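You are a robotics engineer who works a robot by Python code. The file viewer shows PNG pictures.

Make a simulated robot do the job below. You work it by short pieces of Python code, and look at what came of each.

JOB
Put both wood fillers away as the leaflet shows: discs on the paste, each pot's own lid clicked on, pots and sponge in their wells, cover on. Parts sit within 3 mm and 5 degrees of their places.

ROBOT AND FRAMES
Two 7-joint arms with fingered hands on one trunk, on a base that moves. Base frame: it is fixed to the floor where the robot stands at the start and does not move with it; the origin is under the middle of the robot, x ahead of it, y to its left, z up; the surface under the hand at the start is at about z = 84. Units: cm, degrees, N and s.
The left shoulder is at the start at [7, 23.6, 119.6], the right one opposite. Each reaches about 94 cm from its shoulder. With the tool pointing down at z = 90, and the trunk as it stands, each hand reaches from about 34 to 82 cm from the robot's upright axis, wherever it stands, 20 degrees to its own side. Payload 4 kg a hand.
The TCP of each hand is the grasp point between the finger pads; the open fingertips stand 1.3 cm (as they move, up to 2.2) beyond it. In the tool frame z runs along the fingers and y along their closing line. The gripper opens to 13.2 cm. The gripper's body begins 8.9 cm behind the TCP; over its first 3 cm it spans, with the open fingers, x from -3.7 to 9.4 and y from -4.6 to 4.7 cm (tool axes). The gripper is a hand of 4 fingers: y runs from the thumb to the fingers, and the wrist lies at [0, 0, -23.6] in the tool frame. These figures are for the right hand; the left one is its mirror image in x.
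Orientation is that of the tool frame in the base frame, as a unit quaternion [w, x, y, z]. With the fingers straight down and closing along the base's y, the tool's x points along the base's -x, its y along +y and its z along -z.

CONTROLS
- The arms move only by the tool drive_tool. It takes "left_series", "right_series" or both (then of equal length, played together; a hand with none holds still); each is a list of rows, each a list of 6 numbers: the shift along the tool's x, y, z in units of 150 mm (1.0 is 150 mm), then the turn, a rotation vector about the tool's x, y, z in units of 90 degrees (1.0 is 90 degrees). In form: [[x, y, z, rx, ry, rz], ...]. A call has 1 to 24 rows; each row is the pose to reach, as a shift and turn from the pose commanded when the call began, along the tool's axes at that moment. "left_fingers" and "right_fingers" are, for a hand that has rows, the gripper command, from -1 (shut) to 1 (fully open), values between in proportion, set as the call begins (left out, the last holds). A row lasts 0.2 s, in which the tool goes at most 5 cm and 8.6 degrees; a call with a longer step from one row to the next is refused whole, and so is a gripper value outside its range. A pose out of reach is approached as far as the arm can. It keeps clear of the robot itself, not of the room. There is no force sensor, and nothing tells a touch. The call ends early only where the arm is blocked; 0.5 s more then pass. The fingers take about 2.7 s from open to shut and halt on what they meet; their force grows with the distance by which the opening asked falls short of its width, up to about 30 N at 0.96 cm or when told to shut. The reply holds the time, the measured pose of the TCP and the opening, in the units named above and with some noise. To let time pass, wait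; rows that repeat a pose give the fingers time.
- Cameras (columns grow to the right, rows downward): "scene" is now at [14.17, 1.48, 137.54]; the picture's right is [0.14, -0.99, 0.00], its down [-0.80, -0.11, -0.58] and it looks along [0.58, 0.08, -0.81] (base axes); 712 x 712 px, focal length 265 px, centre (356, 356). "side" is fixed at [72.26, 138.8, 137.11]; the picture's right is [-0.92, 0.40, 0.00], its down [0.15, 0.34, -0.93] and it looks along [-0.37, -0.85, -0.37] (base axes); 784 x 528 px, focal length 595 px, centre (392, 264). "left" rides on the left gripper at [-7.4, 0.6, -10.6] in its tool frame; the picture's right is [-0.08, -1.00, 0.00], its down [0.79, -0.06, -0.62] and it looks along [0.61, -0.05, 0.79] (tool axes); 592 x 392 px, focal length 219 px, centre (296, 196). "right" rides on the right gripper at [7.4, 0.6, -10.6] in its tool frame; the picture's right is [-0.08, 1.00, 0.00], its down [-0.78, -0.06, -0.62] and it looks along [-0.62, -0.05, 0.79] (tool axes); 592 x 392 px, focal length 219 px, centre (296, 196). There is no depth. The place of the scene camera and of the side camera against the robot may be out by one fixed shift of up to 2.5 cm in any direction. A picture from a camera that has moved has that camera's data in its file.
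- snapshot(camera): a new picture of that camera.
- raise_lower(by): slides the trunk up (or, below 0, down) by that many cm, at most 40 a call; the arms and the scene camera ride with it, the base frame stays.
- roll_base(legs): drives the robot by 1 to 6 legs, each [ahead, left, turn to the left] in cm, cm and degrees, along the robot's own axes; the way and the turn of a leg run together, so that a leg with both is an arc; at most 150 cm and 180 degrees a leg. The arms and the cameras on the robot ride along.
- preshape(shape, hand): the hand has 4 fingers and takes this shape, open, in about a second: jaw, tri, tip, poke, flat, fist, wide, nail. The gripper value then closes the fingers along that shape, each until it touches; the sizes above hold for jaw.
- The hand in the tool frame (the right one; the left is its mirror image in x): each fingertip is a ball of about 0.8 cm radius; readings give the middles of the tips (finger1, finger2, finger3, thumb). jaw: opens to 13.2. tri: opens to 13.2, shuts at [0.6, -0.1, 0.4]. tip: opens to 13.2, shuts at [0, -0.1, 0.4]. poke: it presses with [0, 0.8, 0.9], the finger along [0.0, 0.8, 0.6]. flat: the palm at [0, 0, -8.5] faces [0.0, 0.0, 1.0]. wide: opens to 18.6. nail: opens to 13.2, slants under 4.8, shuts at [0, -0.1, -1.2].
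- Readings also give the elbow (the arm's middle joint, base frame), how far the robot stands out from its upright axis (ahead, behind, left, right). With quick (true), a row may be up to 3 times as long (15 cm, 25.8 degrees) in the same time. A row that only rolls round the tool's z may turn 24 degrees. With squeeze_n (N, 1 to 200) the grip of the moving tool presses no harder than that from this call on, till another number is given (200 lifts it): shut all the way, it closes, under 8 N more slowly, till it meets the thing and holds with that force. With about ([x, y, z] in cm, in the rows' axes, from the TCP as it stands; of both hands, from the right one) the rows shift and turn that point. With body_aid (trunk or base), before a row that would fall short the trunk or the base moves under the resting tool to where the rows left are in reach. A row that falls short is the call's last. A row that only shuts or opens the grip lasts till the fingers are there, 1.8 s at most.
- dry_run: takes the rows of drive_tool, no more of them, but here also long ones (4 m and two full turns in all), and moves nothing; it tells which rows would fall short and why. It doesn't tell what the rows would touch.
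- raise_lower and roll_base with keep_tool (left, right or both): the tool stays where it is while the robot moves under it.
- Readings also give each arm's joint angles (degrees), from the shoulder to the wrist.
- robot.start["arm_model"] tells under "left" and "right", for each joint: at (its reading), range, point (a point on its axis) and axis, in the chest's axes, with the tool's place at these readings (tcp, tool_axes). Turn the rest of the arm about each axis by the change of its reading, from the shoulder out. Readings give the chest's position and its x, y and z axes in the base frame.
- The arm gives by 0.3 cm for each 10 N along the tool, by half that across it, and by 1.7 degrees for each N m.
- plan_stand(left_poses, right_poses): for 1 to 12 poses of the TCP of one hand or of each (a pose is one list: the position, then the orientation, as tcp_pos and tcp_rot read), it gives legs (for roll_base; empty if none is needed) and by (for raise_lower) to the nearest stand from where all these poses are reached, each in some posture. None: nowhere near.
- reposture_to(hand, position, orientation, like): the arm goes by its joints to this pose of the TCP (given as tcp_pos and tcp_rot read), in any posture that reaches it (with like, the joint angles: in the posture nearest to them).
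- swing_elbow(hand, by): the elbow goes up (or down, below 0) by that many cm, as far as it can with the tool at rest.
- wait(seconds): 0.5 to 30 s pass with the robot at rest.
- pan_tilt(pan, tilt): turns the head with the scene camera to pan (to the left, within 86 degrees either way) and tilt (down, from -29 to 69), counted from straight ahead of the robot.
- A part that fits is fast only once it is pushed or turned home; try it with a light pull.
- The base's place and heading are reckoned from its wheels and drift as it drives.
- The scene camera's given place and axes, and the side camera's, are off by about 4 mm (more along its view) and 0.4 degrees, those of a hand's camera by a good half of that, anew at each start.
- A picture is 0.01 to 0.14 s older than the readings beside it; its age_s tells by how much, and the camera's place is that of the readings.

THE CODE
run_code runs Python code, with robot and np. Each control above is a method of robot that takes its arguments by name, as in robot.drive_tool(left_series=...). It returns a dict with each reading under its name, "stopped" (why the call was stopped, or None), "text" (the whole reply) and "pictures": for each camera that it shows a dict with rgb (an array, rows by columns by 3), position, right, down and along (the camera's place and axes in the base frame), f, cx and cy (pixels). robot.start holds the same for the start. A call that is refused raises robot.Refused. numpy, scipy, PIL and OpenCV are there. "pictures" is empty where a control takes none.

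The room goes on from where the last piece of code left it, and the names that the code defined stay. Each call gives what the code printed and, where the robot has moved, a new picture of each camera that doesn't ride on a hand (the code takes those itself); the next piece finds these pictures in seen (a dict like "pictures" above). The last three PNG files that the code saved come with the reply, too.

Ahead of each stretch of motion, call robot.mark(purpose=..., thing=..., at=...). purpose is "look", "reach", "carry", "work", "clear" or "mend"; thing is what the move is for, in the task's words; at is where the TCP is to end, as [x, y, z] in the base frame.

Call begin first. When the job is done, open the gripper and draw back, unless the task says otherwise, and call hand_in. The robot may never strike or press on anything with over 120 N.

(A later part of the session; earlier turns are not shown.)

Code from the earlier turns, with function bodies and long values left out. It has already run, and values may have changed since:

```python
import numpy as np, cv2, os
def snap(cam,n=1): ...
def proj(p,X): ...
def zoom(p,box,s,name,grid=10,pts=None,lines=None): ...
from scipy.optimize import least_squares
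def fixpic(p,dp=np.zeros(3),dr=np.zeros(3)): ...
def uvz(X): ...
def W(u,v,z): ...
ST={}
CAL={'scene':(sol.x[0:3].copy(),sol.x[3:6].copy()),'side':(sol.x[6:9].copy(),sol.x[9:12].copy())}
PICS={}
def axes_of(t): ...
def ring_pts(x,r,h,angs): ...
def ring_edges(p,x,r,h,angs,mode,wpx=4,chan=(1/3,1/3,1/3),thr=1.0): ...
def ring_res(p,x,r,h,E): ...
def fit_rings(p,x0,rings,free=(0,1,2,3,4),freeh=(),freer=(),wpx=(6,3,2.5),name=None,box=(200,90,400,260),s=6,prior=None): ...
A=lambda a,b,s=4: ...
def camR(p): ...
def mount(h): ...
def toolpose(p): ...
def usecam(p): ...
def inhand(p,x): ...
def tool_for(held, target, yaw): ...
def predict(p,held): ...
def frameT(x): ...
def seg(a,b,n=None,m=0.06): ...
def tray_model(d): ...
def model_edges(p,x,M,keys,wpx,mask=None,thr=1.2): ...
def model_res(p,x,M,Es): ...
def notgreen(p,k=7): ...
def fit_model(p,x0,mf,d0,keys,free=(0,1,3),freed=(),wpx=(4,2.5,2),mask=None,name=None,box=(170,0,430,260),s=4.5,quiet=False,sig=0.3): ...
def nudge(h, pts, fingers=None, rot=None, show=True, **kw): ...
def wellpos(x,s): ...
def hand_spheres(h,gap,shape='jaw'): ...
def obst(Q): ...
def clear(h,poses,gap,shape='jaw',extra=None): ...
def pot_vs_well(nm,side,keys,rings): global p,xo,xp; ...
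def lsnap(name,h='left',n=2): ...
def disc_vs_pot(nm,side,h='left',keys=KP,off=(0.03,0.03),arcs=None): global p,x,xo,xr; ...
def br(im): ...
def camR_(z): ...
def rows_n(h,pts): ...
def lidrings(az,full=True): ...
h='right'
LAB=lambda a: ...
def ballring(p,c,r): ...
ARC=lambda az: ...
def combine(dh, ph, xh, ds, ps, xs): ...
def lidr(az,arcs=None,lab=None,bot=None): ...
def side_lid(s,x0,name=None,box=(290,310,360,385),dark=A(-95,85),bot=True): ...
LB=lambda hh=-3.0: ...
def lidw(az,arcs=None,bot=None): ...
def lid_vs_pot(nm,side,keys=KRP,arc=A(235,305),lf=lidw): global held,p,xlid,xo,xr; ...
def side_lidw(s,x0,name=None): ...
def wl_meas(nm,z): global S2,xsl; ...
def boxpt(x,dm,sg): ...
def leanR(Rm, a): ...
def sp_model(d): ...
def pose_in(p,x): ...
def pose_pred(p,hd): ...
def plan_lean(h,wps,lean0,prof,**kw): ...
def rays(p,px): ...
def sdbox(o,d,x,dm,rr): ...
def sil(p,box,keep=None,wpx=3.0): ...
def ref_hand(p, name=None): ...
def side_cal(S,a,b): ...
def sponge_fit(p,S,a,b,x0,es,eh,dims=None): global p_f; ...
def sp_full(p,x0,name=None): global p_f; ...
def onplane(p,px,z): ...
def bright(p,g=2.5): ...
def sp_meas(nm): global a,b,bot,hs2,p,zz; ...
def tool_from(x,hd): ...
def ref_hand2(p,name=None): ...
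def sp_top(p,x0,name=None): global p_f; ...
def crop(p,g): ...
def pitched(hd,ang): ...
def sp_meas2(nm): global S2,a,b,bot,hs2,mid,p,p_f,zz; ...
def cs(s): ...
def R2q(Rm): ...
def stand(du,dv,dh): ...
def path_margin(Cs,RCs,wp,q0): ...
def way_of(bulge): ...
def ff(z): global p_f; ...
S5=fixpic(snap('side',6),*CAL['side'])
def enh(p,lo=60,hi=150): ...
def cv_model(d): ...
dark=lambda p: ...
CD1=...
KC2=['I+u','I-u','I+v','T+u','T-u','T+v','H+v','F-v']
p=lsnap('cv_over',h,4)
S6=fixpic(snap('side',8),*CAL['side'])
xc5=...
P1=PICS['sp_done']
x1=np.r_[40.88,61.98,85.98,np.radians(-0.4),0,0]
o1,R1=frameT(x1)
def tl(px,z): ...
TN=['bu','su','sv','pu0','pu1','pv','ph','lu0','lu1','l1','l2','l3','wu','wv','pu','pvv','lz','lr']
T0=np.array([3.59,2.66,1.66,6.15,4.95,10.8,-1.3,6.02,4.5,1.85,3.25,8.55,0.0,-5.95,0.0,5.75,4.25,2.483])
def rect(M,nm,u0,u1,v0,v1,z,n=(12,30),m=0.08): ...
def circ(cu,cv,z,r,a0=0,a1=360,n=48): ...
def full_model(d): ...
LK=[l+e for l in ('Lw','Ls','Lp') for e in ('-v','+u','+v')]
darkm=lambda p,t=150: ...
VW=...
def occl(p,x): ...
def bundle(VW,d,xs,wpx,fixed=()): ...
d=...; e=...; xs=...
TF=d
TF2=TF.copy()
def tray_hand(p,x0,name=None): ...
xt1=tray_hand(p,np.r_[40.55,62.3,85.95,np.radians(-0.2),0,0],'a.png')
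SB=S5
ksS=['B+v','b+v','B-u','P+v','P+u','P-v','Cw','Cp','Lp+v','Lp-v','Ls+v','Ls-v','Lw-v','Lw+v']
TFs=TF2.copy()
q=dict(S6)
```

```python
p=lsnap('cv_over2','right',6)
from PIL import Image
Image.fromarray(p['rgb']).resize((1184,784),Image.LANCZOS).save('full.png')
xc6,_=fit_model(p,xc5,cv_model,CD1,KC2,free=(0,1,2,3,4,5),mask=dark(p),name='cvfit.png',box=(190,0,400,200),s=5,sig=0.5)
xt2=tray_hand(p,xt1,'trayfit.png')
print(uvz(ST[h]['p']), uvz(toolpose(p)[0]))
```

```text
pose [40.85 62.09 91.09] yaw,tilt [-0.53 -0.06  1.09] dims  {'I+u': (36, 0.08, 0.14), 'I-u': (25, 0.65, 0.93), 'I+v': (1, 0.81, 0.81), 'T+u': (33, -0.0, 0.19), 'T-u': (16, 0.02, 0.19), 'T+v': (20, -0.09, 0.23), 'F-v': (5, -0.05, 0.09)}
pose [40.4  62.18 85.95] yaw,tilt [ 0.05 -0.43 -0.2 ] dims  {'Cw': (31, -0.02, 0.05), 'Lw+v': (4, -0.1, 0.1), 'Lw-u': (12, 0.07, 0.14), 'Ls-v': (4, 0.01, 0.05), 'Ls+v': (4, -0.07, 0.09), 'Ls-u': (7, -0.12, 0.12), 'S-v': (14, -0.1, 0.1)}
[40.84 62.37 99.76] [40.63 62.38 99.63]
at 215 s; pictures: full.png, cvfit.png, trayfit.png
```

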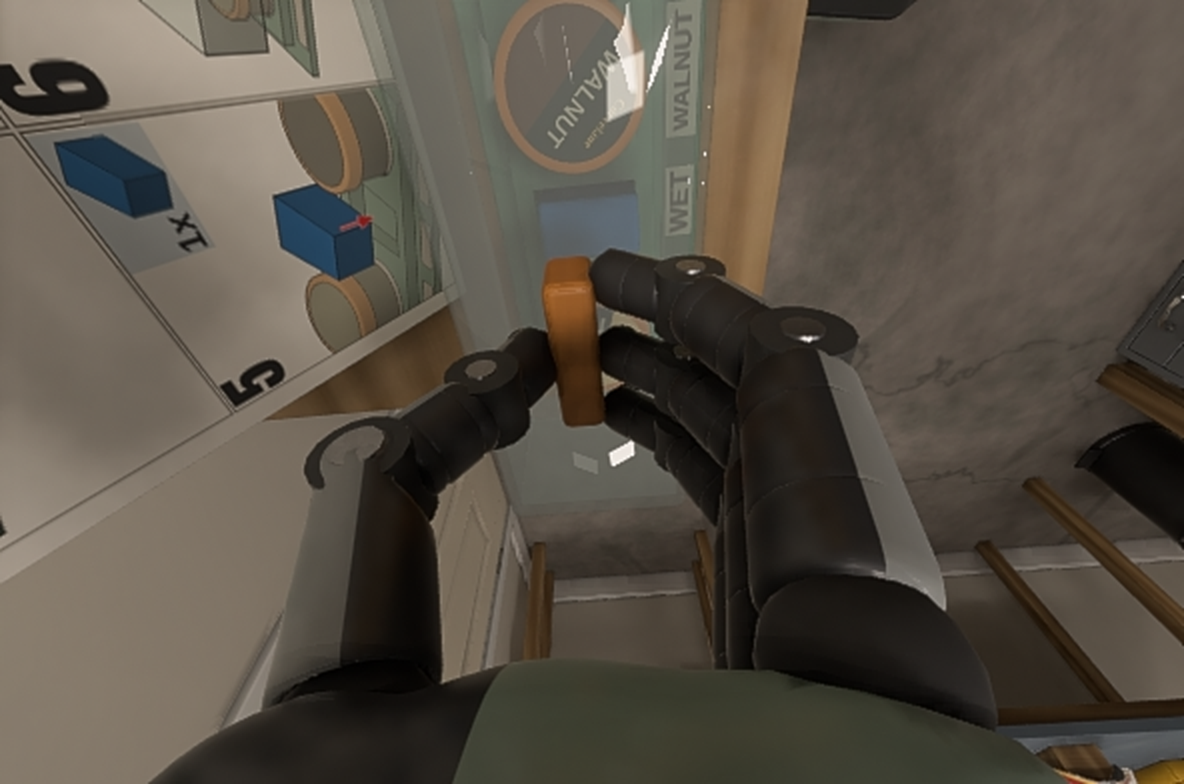

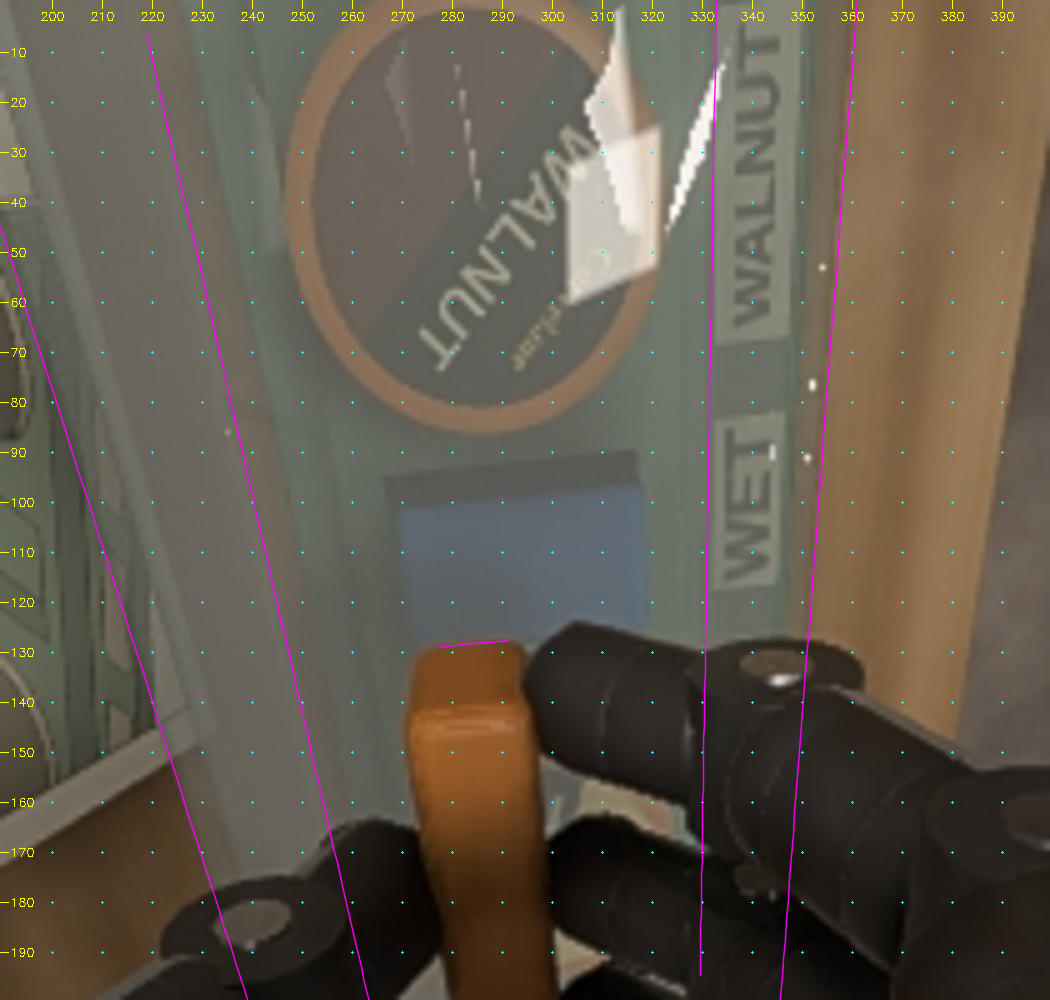

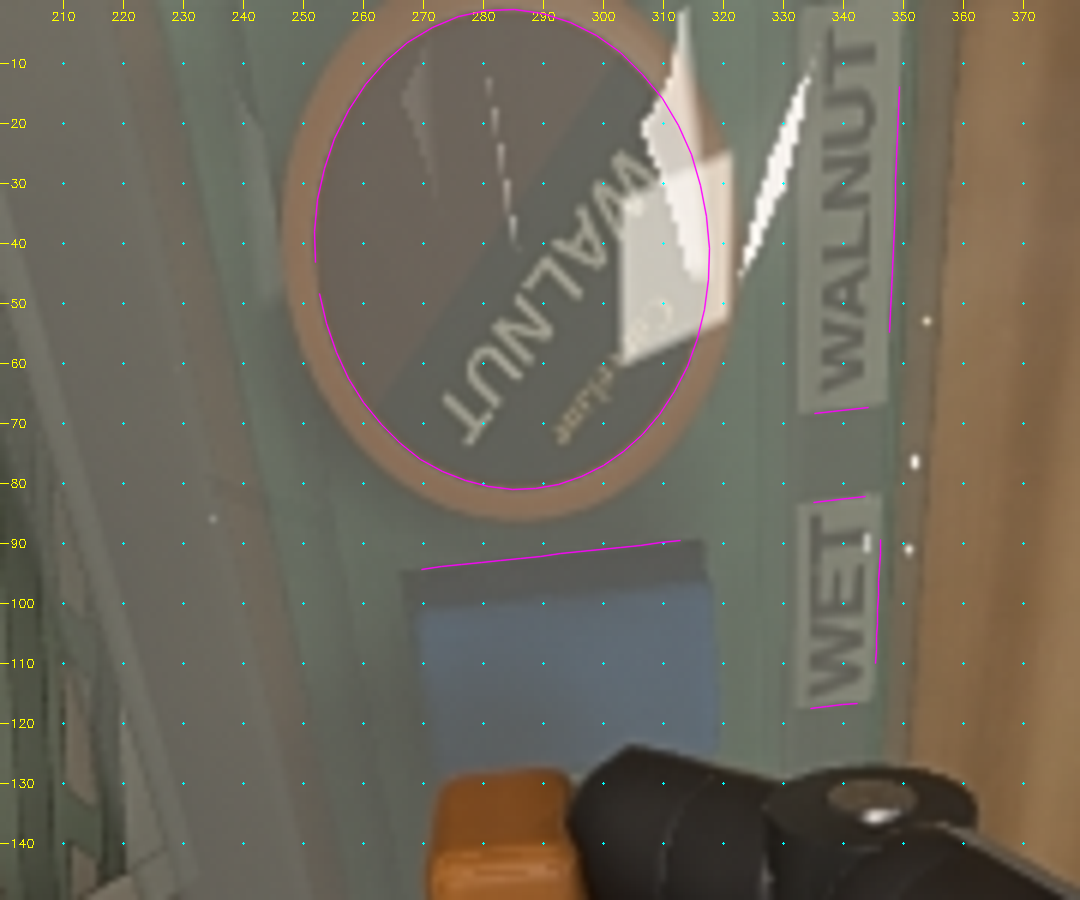

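```python
SC=fixpic(snap('scene',8),*CAL['scene'])
o,Rm=frameT(xc6); M=cv_model(CD1)
c=proj(SC,np.array([o]))[0]; print(c, uvz(SC['position']))
box=(int(c[0])-70,int(c[1])-60,int(c[0])+70,int(c[1])+50)
zoom(SC,box,8,'sc0.png')
zoom(SC,box,8,'sc1.png',lines=[proj(SC,o+M[k][0](M[k][1])@Rm.T) for k in M if k[0] in 'OTH'])
```

```text
[377.69 374.04] [  6.5   36.59 159.75]
at 215 s; pictures: sc0.png, sc1.png
```

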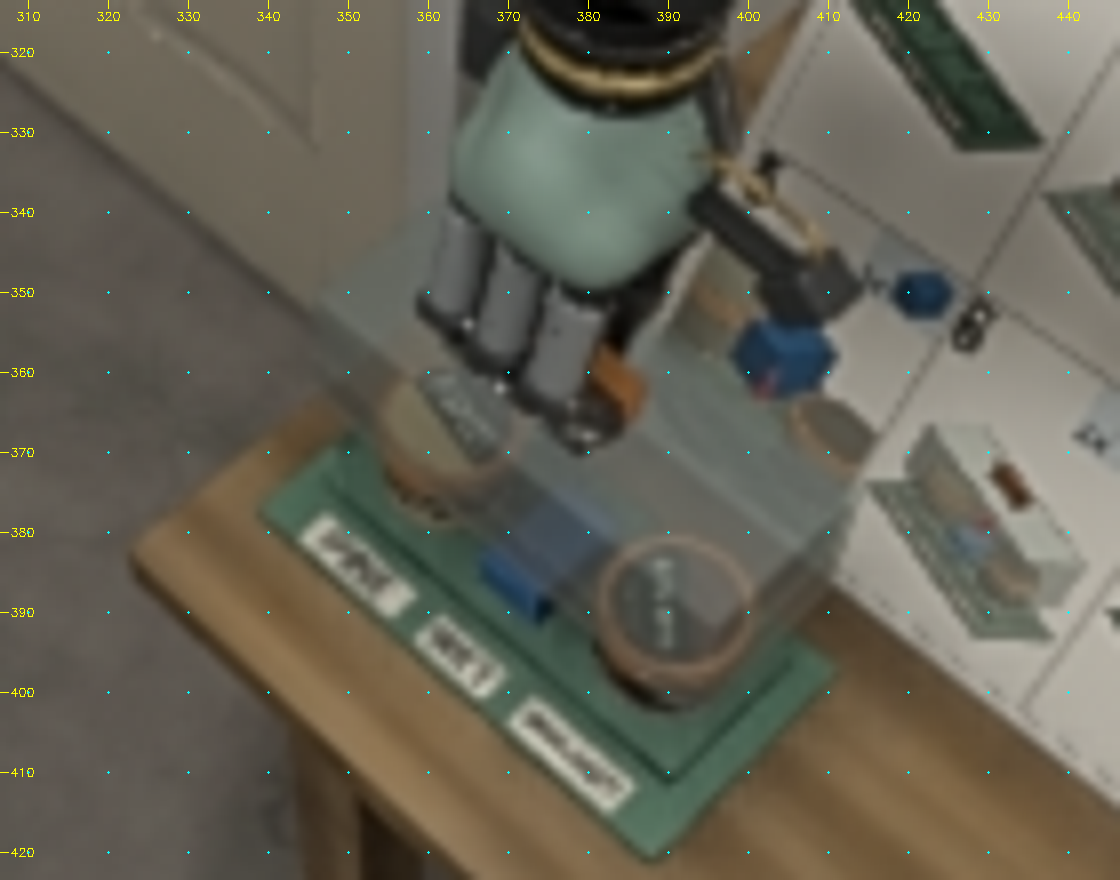

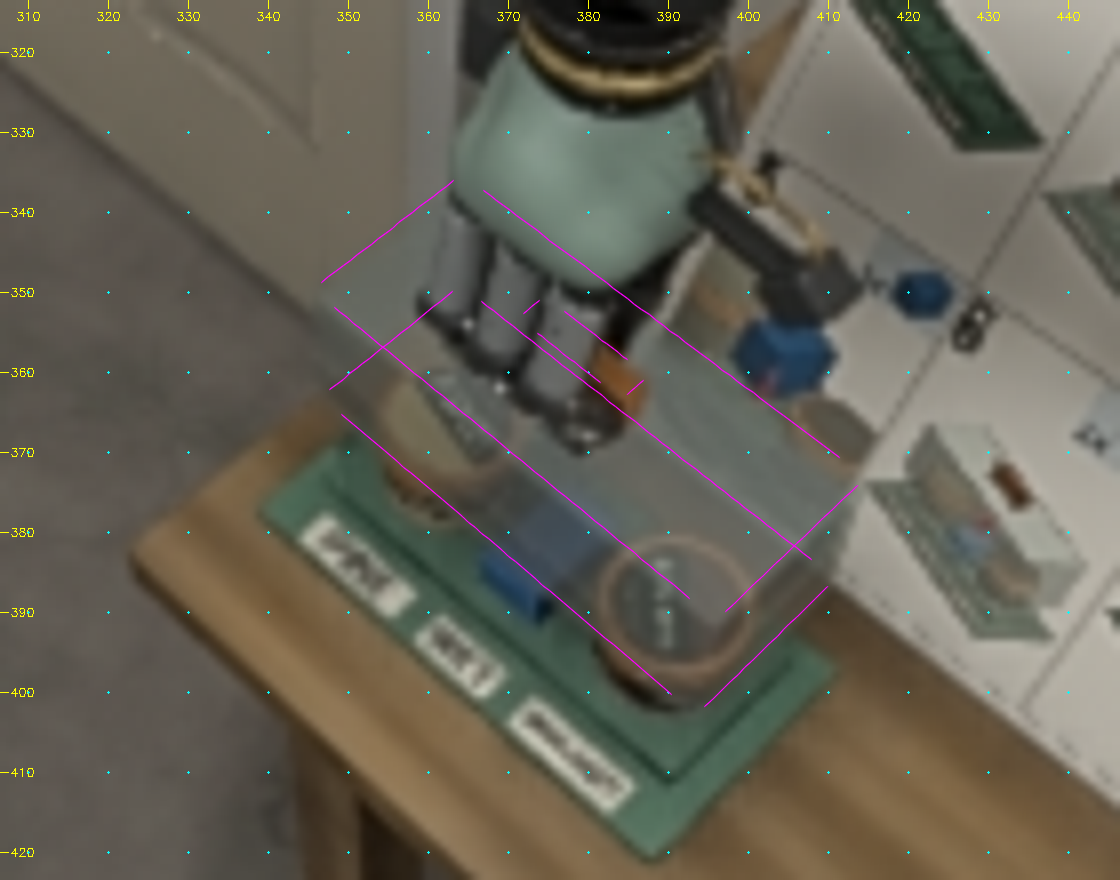

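```python
hc6=pose_in(p,xc6)
robot.mark(purpose='carry',thing='cover onto the tray',at=list(W(40.4,62.3,93.4)))
rot=W(np.radians(0.9),0,np.radians(0.55))
r=nudge(h,[(-0.3,-0.03,-0.4),(-0.45,-0.05,-1.4),(-0.45,-0.05,-2.6),(-0.45,-0.05,-3.7),(-0.45,-0.05,-4.3)],rot=rot)
p=lsnap('cv_low','right',6)
x0=pose_pred(p,hc6); print('pred',x0[:3],np.degrees(x0[3:]))
xc7,_=fit_model(p,x0,cv_model,CD1,KC2,free=(0,1,2,3,4,5),mask=dark(p),name='cvfit.png',box=(190,0,400,200),s=5,sig=0.5)
xt3=tray_hand(p,xt2,'trayfit.png')
print(uvz(ST[h]['p']), uvz(toolpose(p)[0]))
Image.fromarray(p['rgb']).resize((1184,784),Image.LANCZOS).save('full.png')
```

```text
t 216.4 stopped None base [-0.26, 27.51, 28.6] chest z 143.08
  right uvz [40.44 62.25 95.47] yaw 89.5 tilt [-1.32  0.23] gap 0.96 q [  83.    1. -112.   63.  -67.    4.   12.] 
     tips [[2.28, 1.11, 0.53], [-0.02, 1.12, 0.48], [-2.3, 1.13, 0.52], [0.02, -1.61, 0.22]]
pred [40.5  62.   86.87] [-0.08 -0.06  0.52]
pose [40.52 62.11 86.72] yaw,tilt [ 0.09 -0.08  0.07] dims  {'I+u': (36, -0.09, 0.11), 'I-u': (24, -0.3, 0.45), 'I+v': (4, -0.16, 1.05), 'T+u': (26, -0.02, 0.34), 'T-u': (17, 0.06, 0.15), 'T+v': (20, 0.04, 0.32), 'F-v': (5, 0.0, 0.04)}
pose [40.42 62.11 86.03] yaw,tilt [-0.02 -0.41 -0.17] dims  {'Cw': (32, -0.01, 0.04), 'Lw+v': (3, -0.26, 0.26), 'Lw-u': (10, 0.09, 0.11), 'Ls-v': (1, 0.15, 0.15), 'Ls+v': (1, -1.27, 1.27), 'Ls-u': (9, -0.1, 0.1), 'S-v': (14, -0.08, 0.1)}
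[40.44 62.25 95.47] [40.28 62.2  95.41]
at 216 s; pictures: scene, side, cvfit.png, trayfit.png, full.png
```

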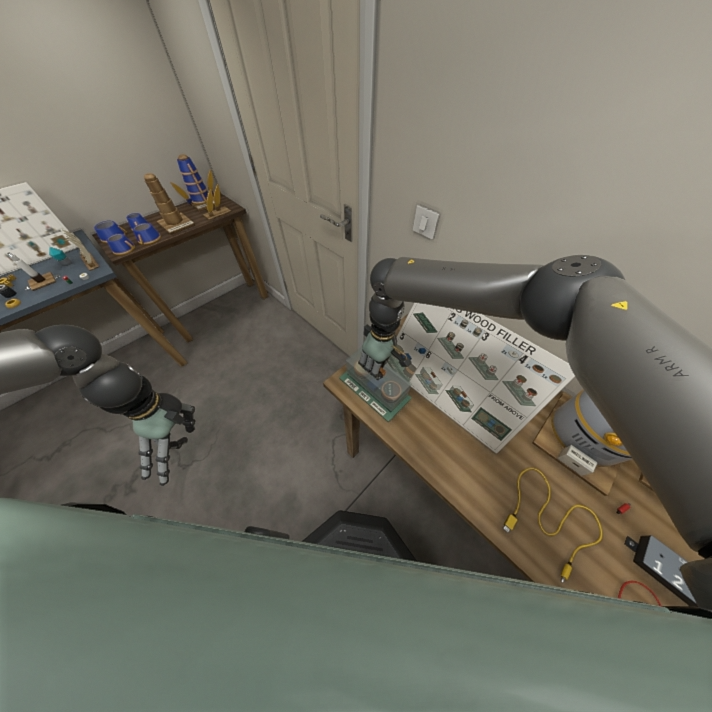

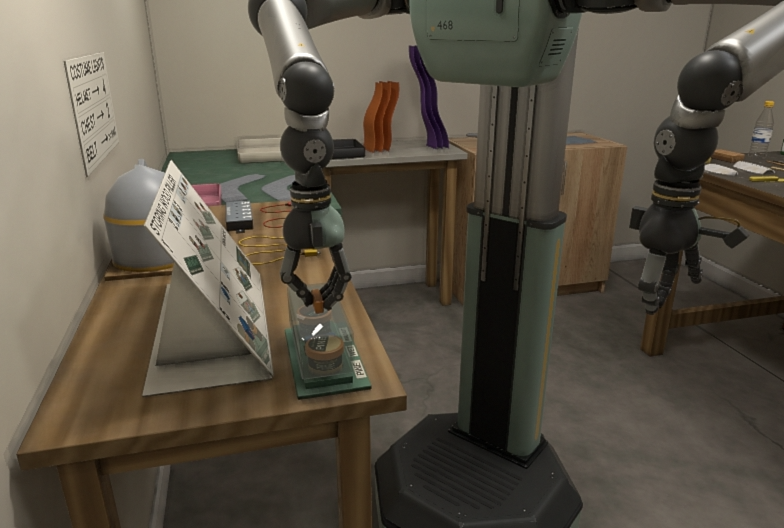

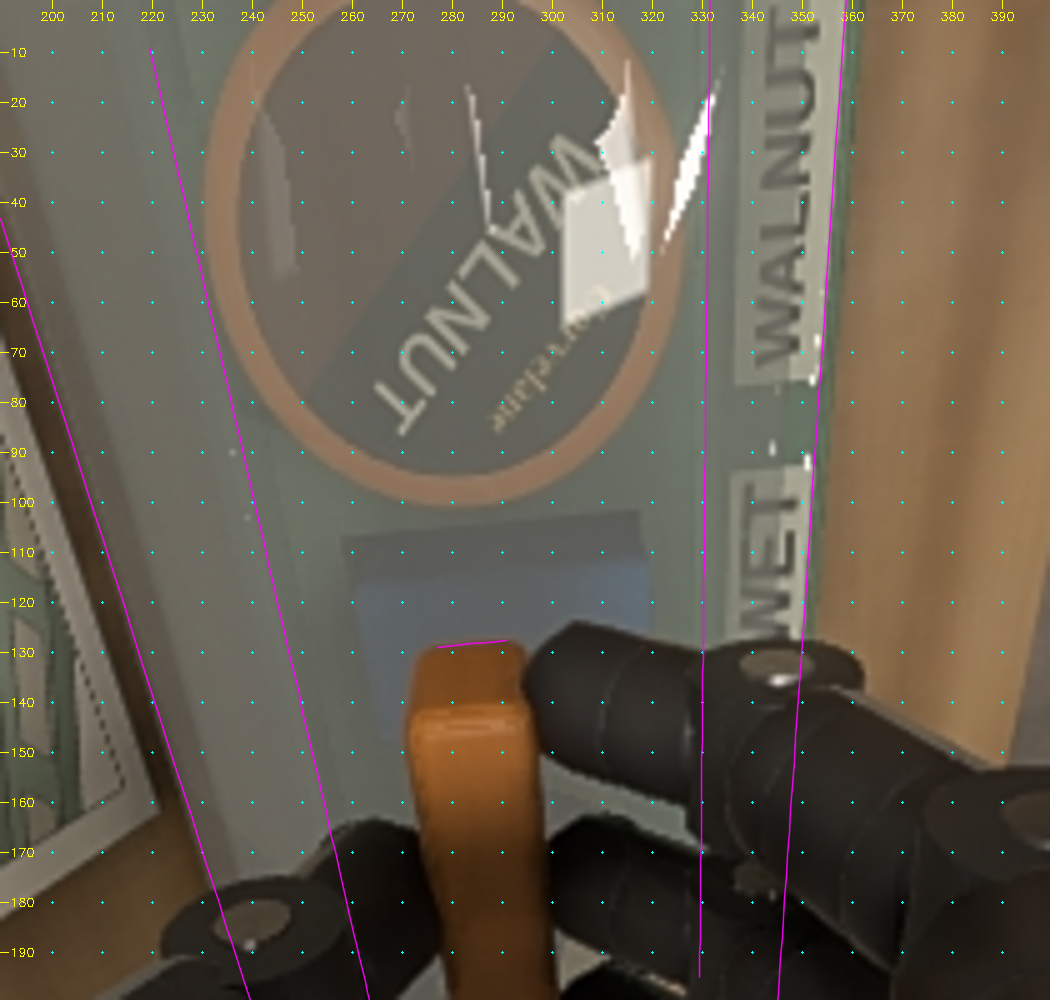

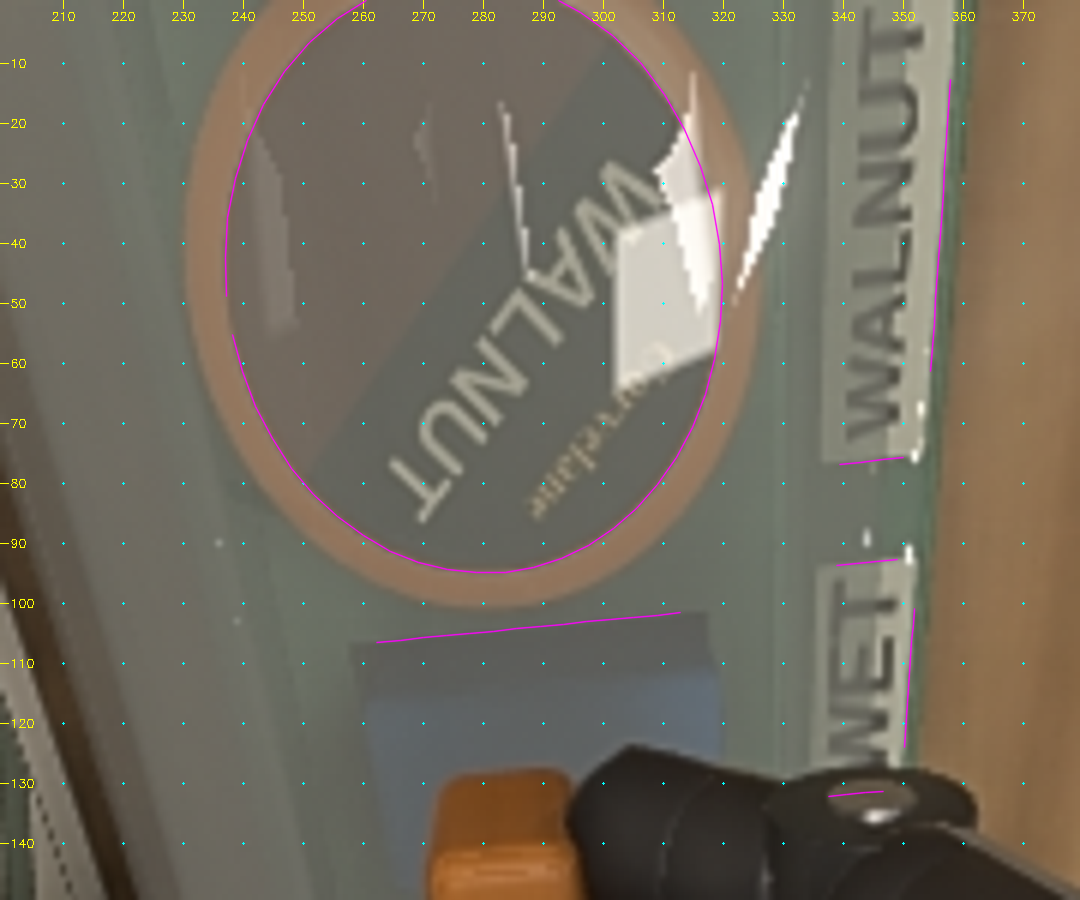

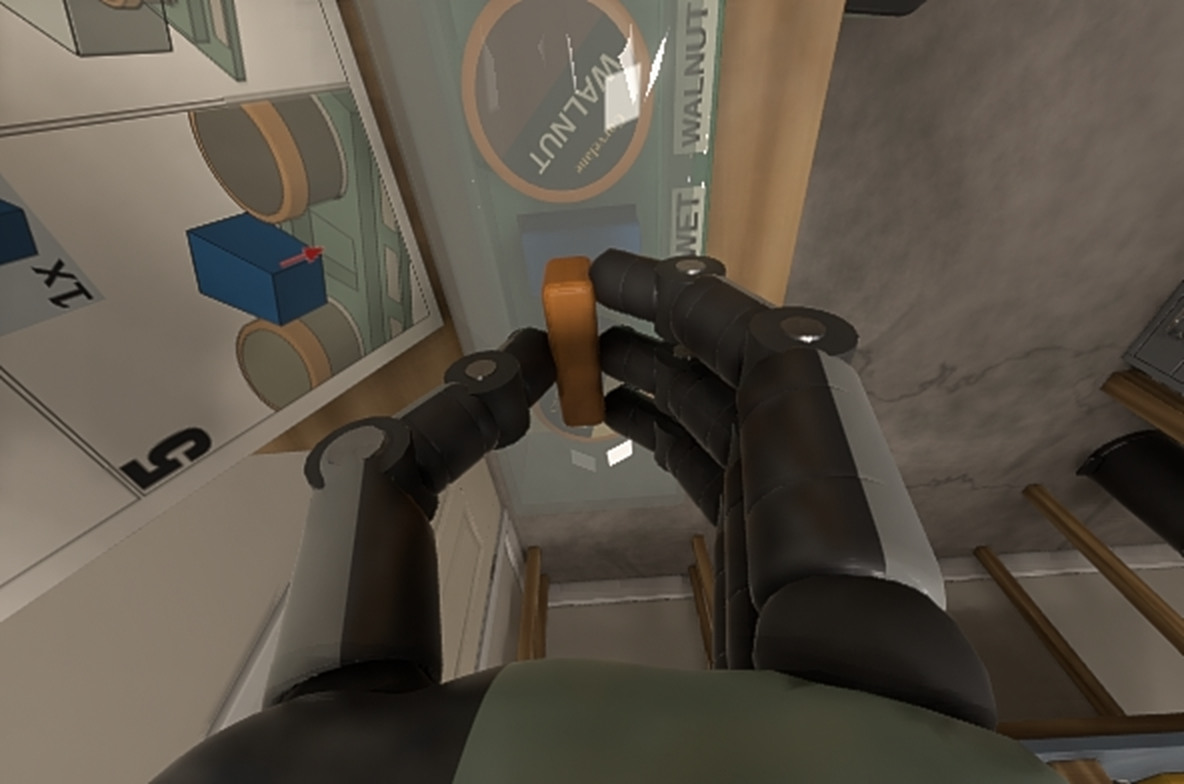

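```python
S7=fixpic(snap('side',12),*CAL['side']); SC=fixpic(snap('scene',12),*CAL['scene'])
zoom(S7,(280,320,380,405),11,'sd.png')
D=dict(S7); D['rgb']=np.clip(128+4*(S7['rgb'].astype(int)-SB['rgb'].astype(int)),0,255).astype(np.uint8)
zoom(D,(280,320,380,405),11,'sdd.png')
zoom(SC,(330,345,425,430),11,'sc0.png')
```

```text
at 216 s; pictures: sd.png, sdd.png, sc0.png
```

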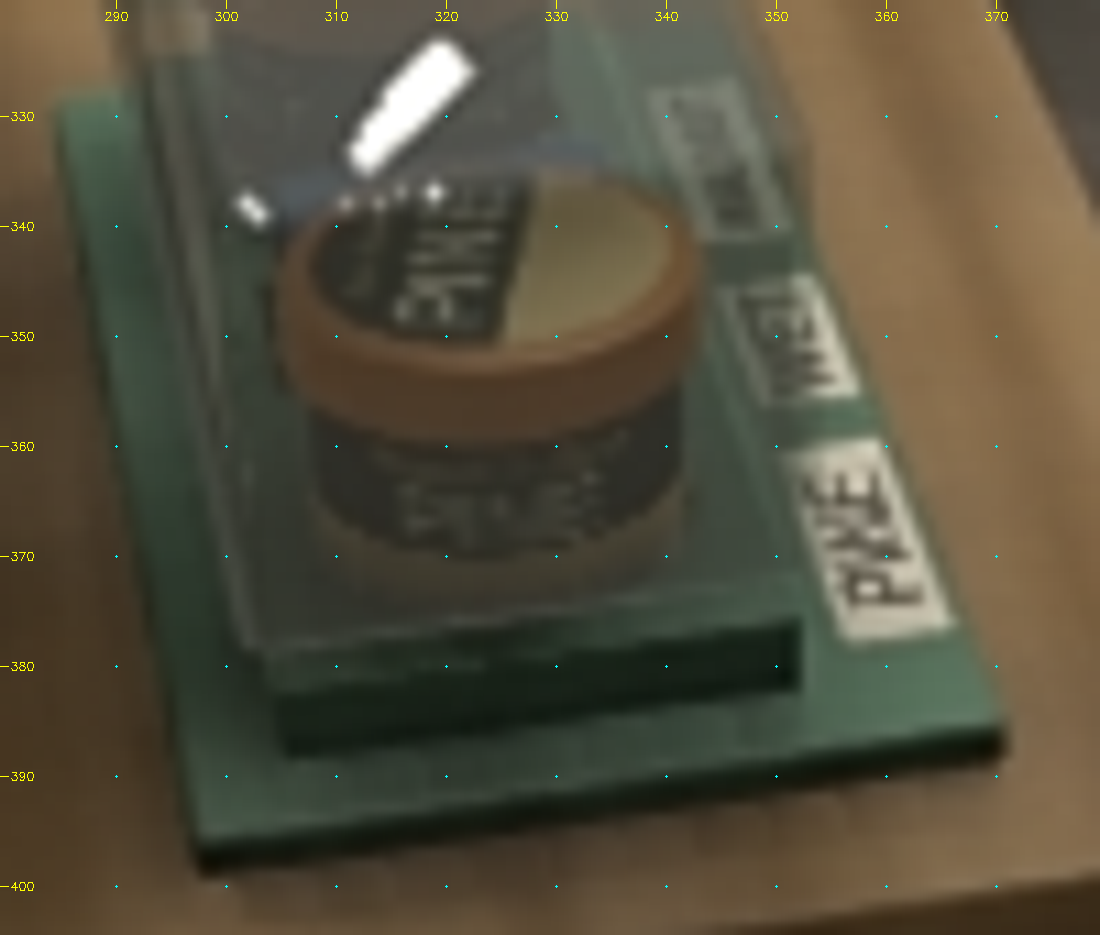

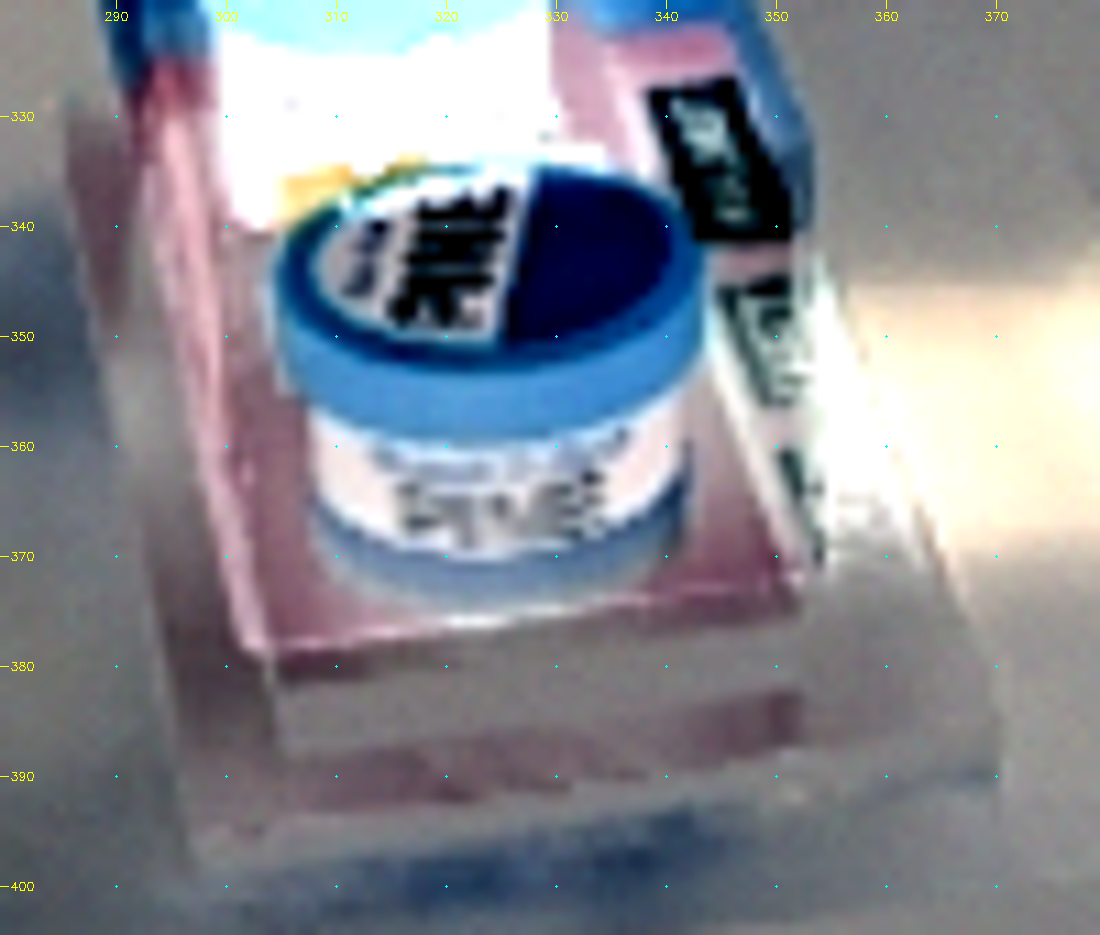

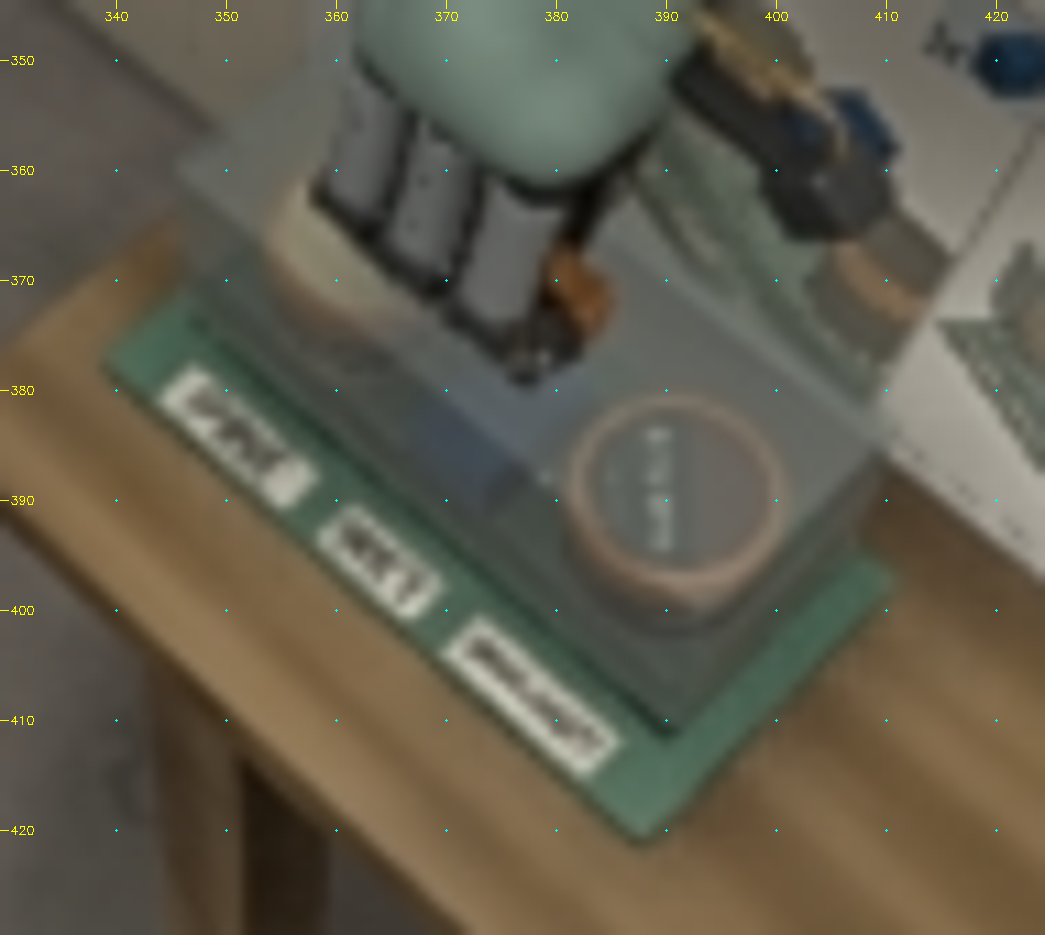

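```python
hc7=pose_in(p,xc7); p7=p
r=nudge(h,[(-0.09,0.03,-0.3),(-0.09,0.03,-0.7),(-0.09,0.03,-1.05),(-0.09,0.03,-1.3)])
p=lsnap('cv_in','right',6)
x0=pose_pred(p,hc7); print('pred',x0[:3],np.degrees(x0[3:]))
xc8,_=fit_model(p,x0,cv_model,CD1,KC2,free=(0,1,2,3,4,5),mask=dark(p),name='cvfit.png',box=(190,0,400,200),s=5,sig=0.5)
xt4=tray_hand(p,xt3)
print(uvz(ST[h]['p']), uvz(toolpose(p)[0]))
D=np.clip(128+3*(p['rgb'].astype(int)-p7['rgb'].astype(int)),0,255).astype(np.uint8)
zoom(D,(180,0,420,280),4,'diff.png',grid=0)
S8=fixpic(snap('side',12),*CAL['side'])
zoom(S8,(280,320,380,405),11,'sd.png')
```

```text
t 217.5 stopped None base [-0.26, 27.51, 28.6] chest z 143.08
  right uvz [40.28 62.47 94.02] yaw 89.4 tilt [-1.32  0.23] gap 0.88 q [  82.    0. -112.   61.  -66.    4.   11.] 
     tips [[2.34, 0.99, 0.4], [0.0, 1.0, 0.52], [-2.26, 1.18, 0.55], [0.01, -1.65, 0.36]]
pred [40.56 62.16 85.34] [ 0.07 -0.06 -0.12]
pose [40.59 61.88 85.44] yaw,tilt [-0.11 -0.78  1.62] dims  {'I+u': (35, -0.11, 0.21), 'I-u': (24, -0.67, 0.74), 'I+v': (1, -0.69, 0.69), 'T+u': (30, 0.38, 0.49), 'T-u': (17, 0.21, 0.41), 'T+v': (20, 0.12, 0.42), 'F-v': (5, 0.06, 0.08)}
pose [40.61 62.09 86.04] yaw,tilt [-0.06 -0.4  -0.37] dims  {'Cw': (33, -0.01, 0.03), 'Ls-v': (3, 0.03, 0.03), 'S-v': (14, -0.08, 0.11)}
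[40.28 62.47 94.02] [40.33 62.22 94.02]
at 218 s; pictures: scene, side, cvfit.png, diff.png, sd.png
```

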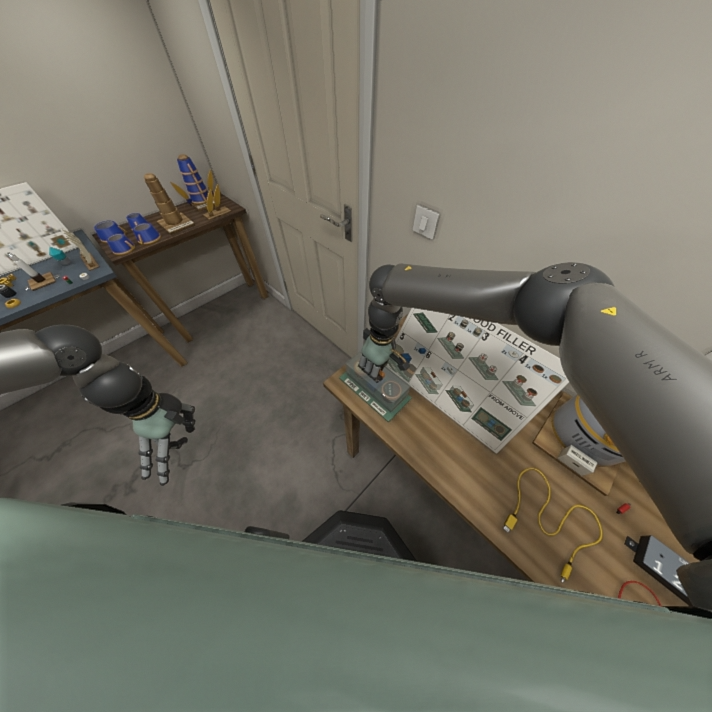

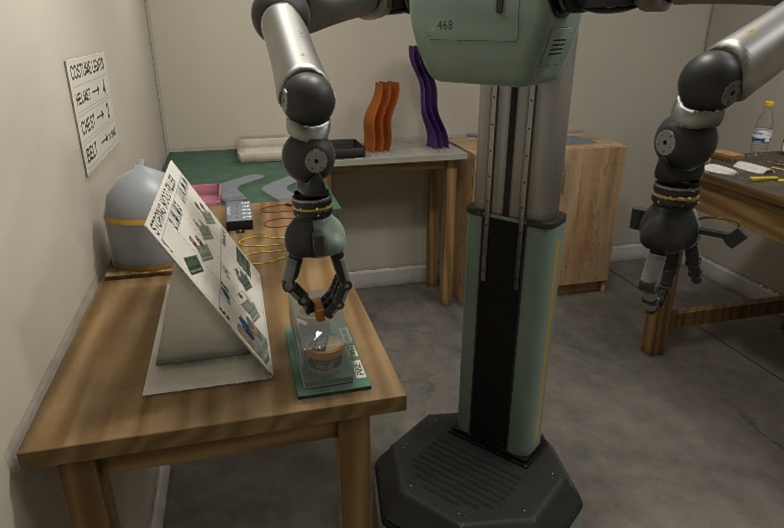

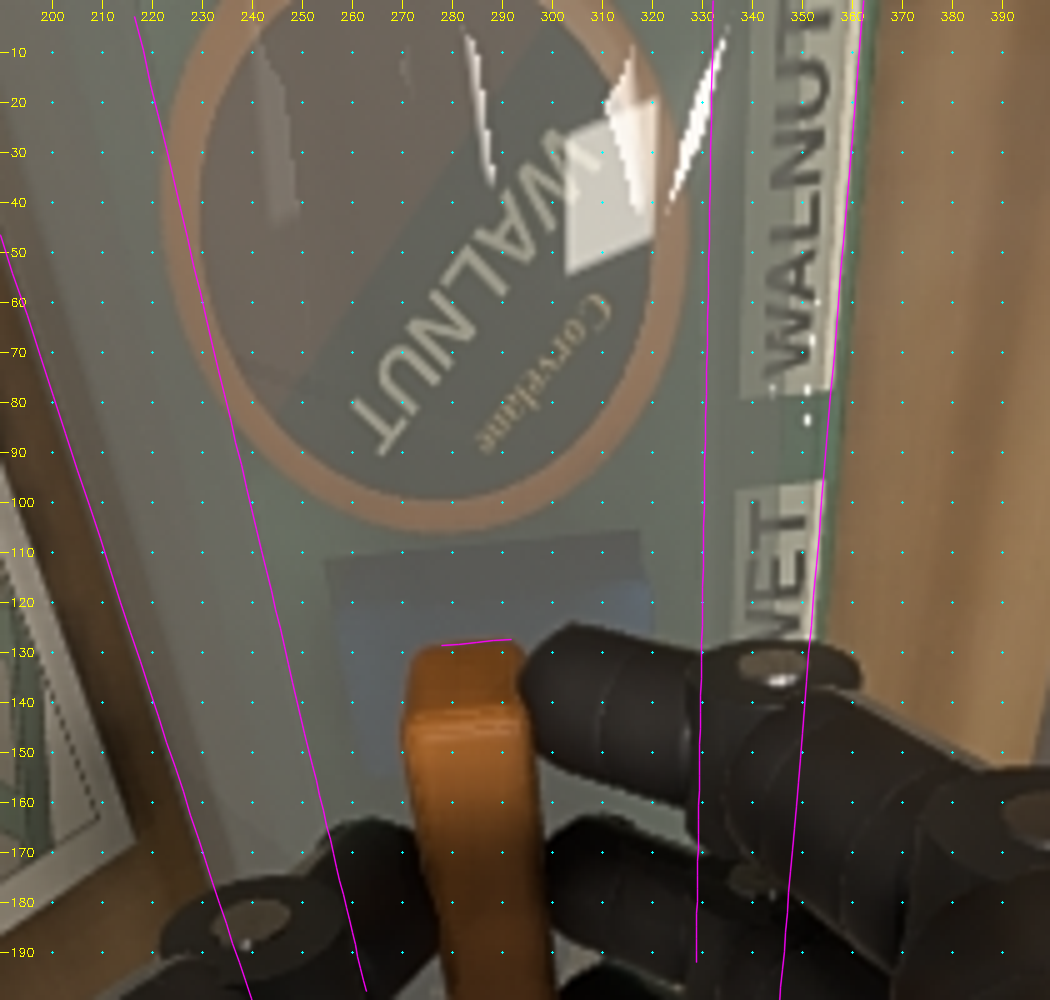

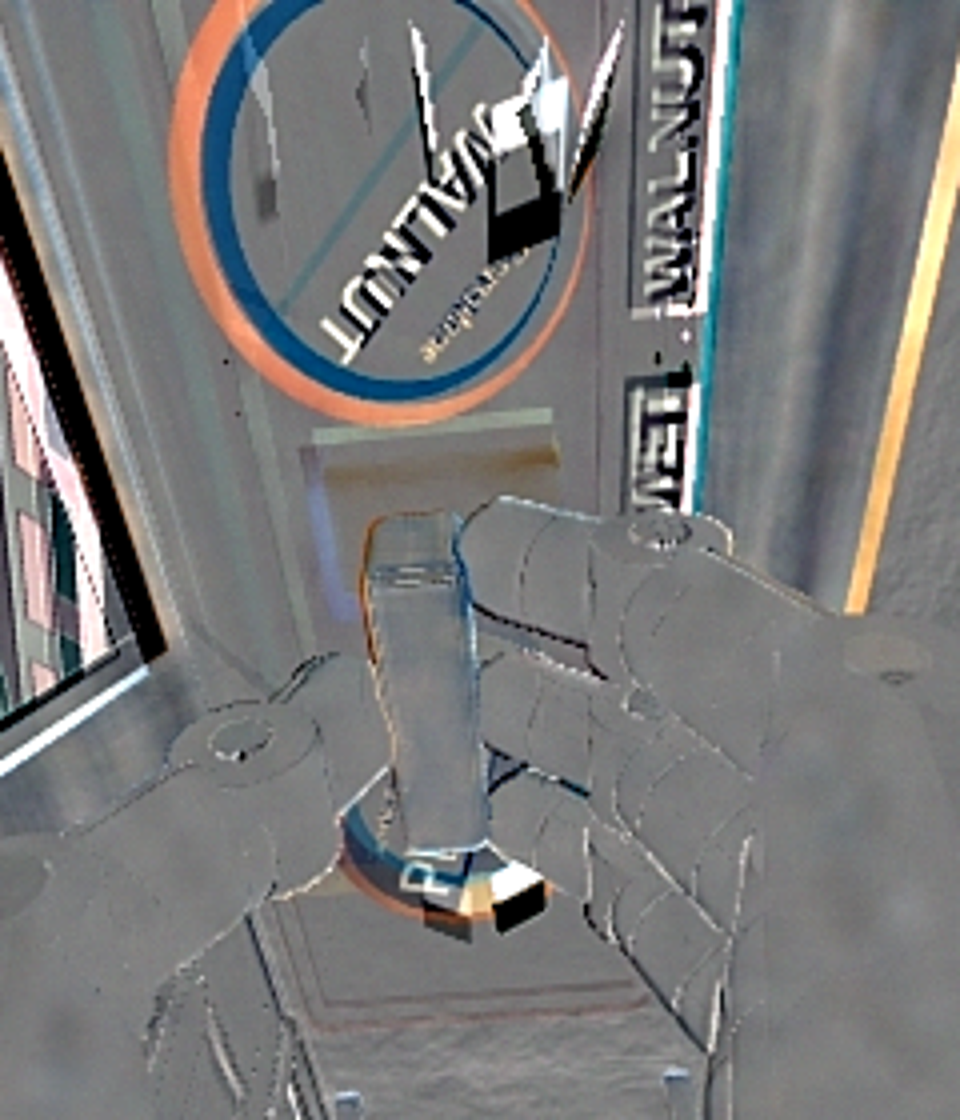

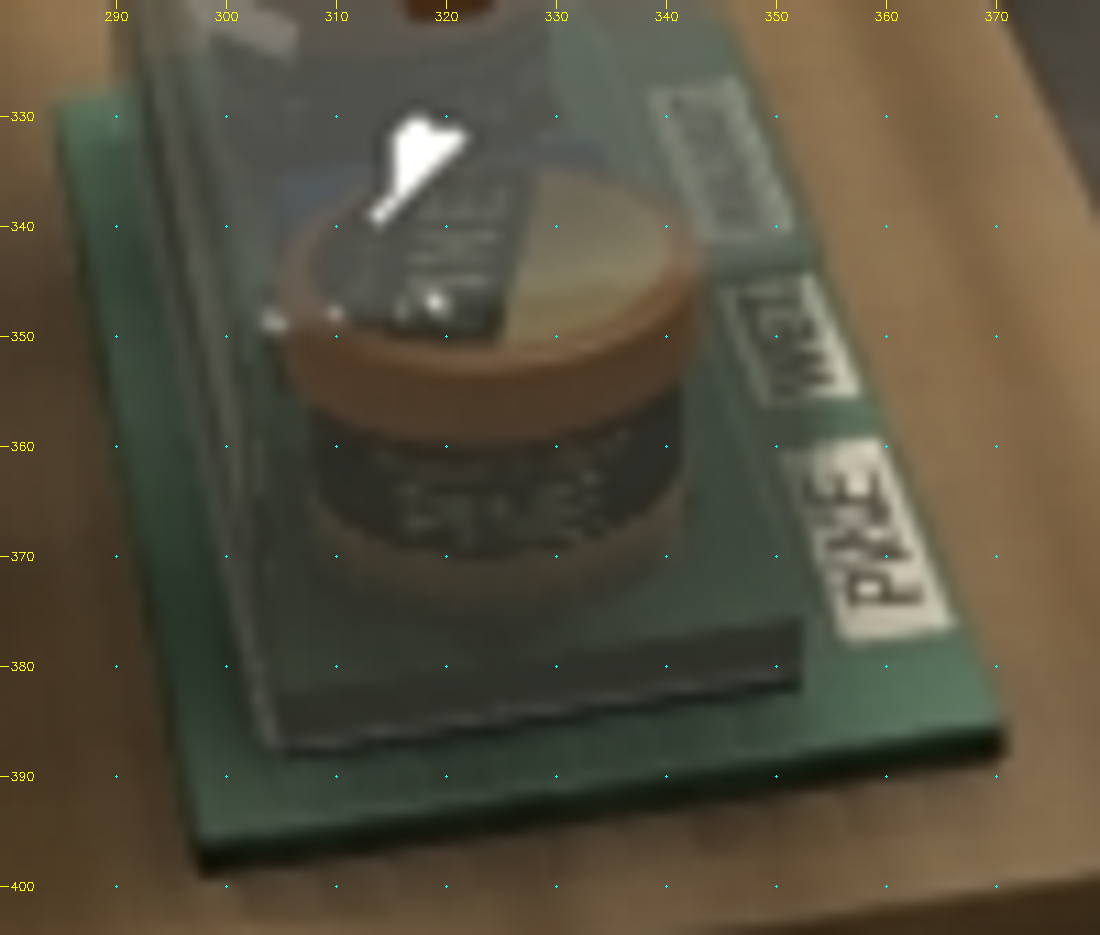

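```python
SC8=fixpic(snap('scene',16),*CAL['scene'])
def gain(p,g=2.0,off=0):
    return np.clip((p['rgb'].astype(float)-off)*g,0,255).astype(np.uint8)
zoom(gain(SC8,2.4,25),(330,345,425,430),11,'sc8.png')
zoom(gain(SC,2.4,25),(330,345,425,430),11,'sc7.png')
p=lsnap('cv_in','right',16)
zoom(gain(p,4,70),(190,0,370,200),5.5,'h8.png')
```

```text
at 218 s; pictures: sc8.png, sc7.png, h8.png
```

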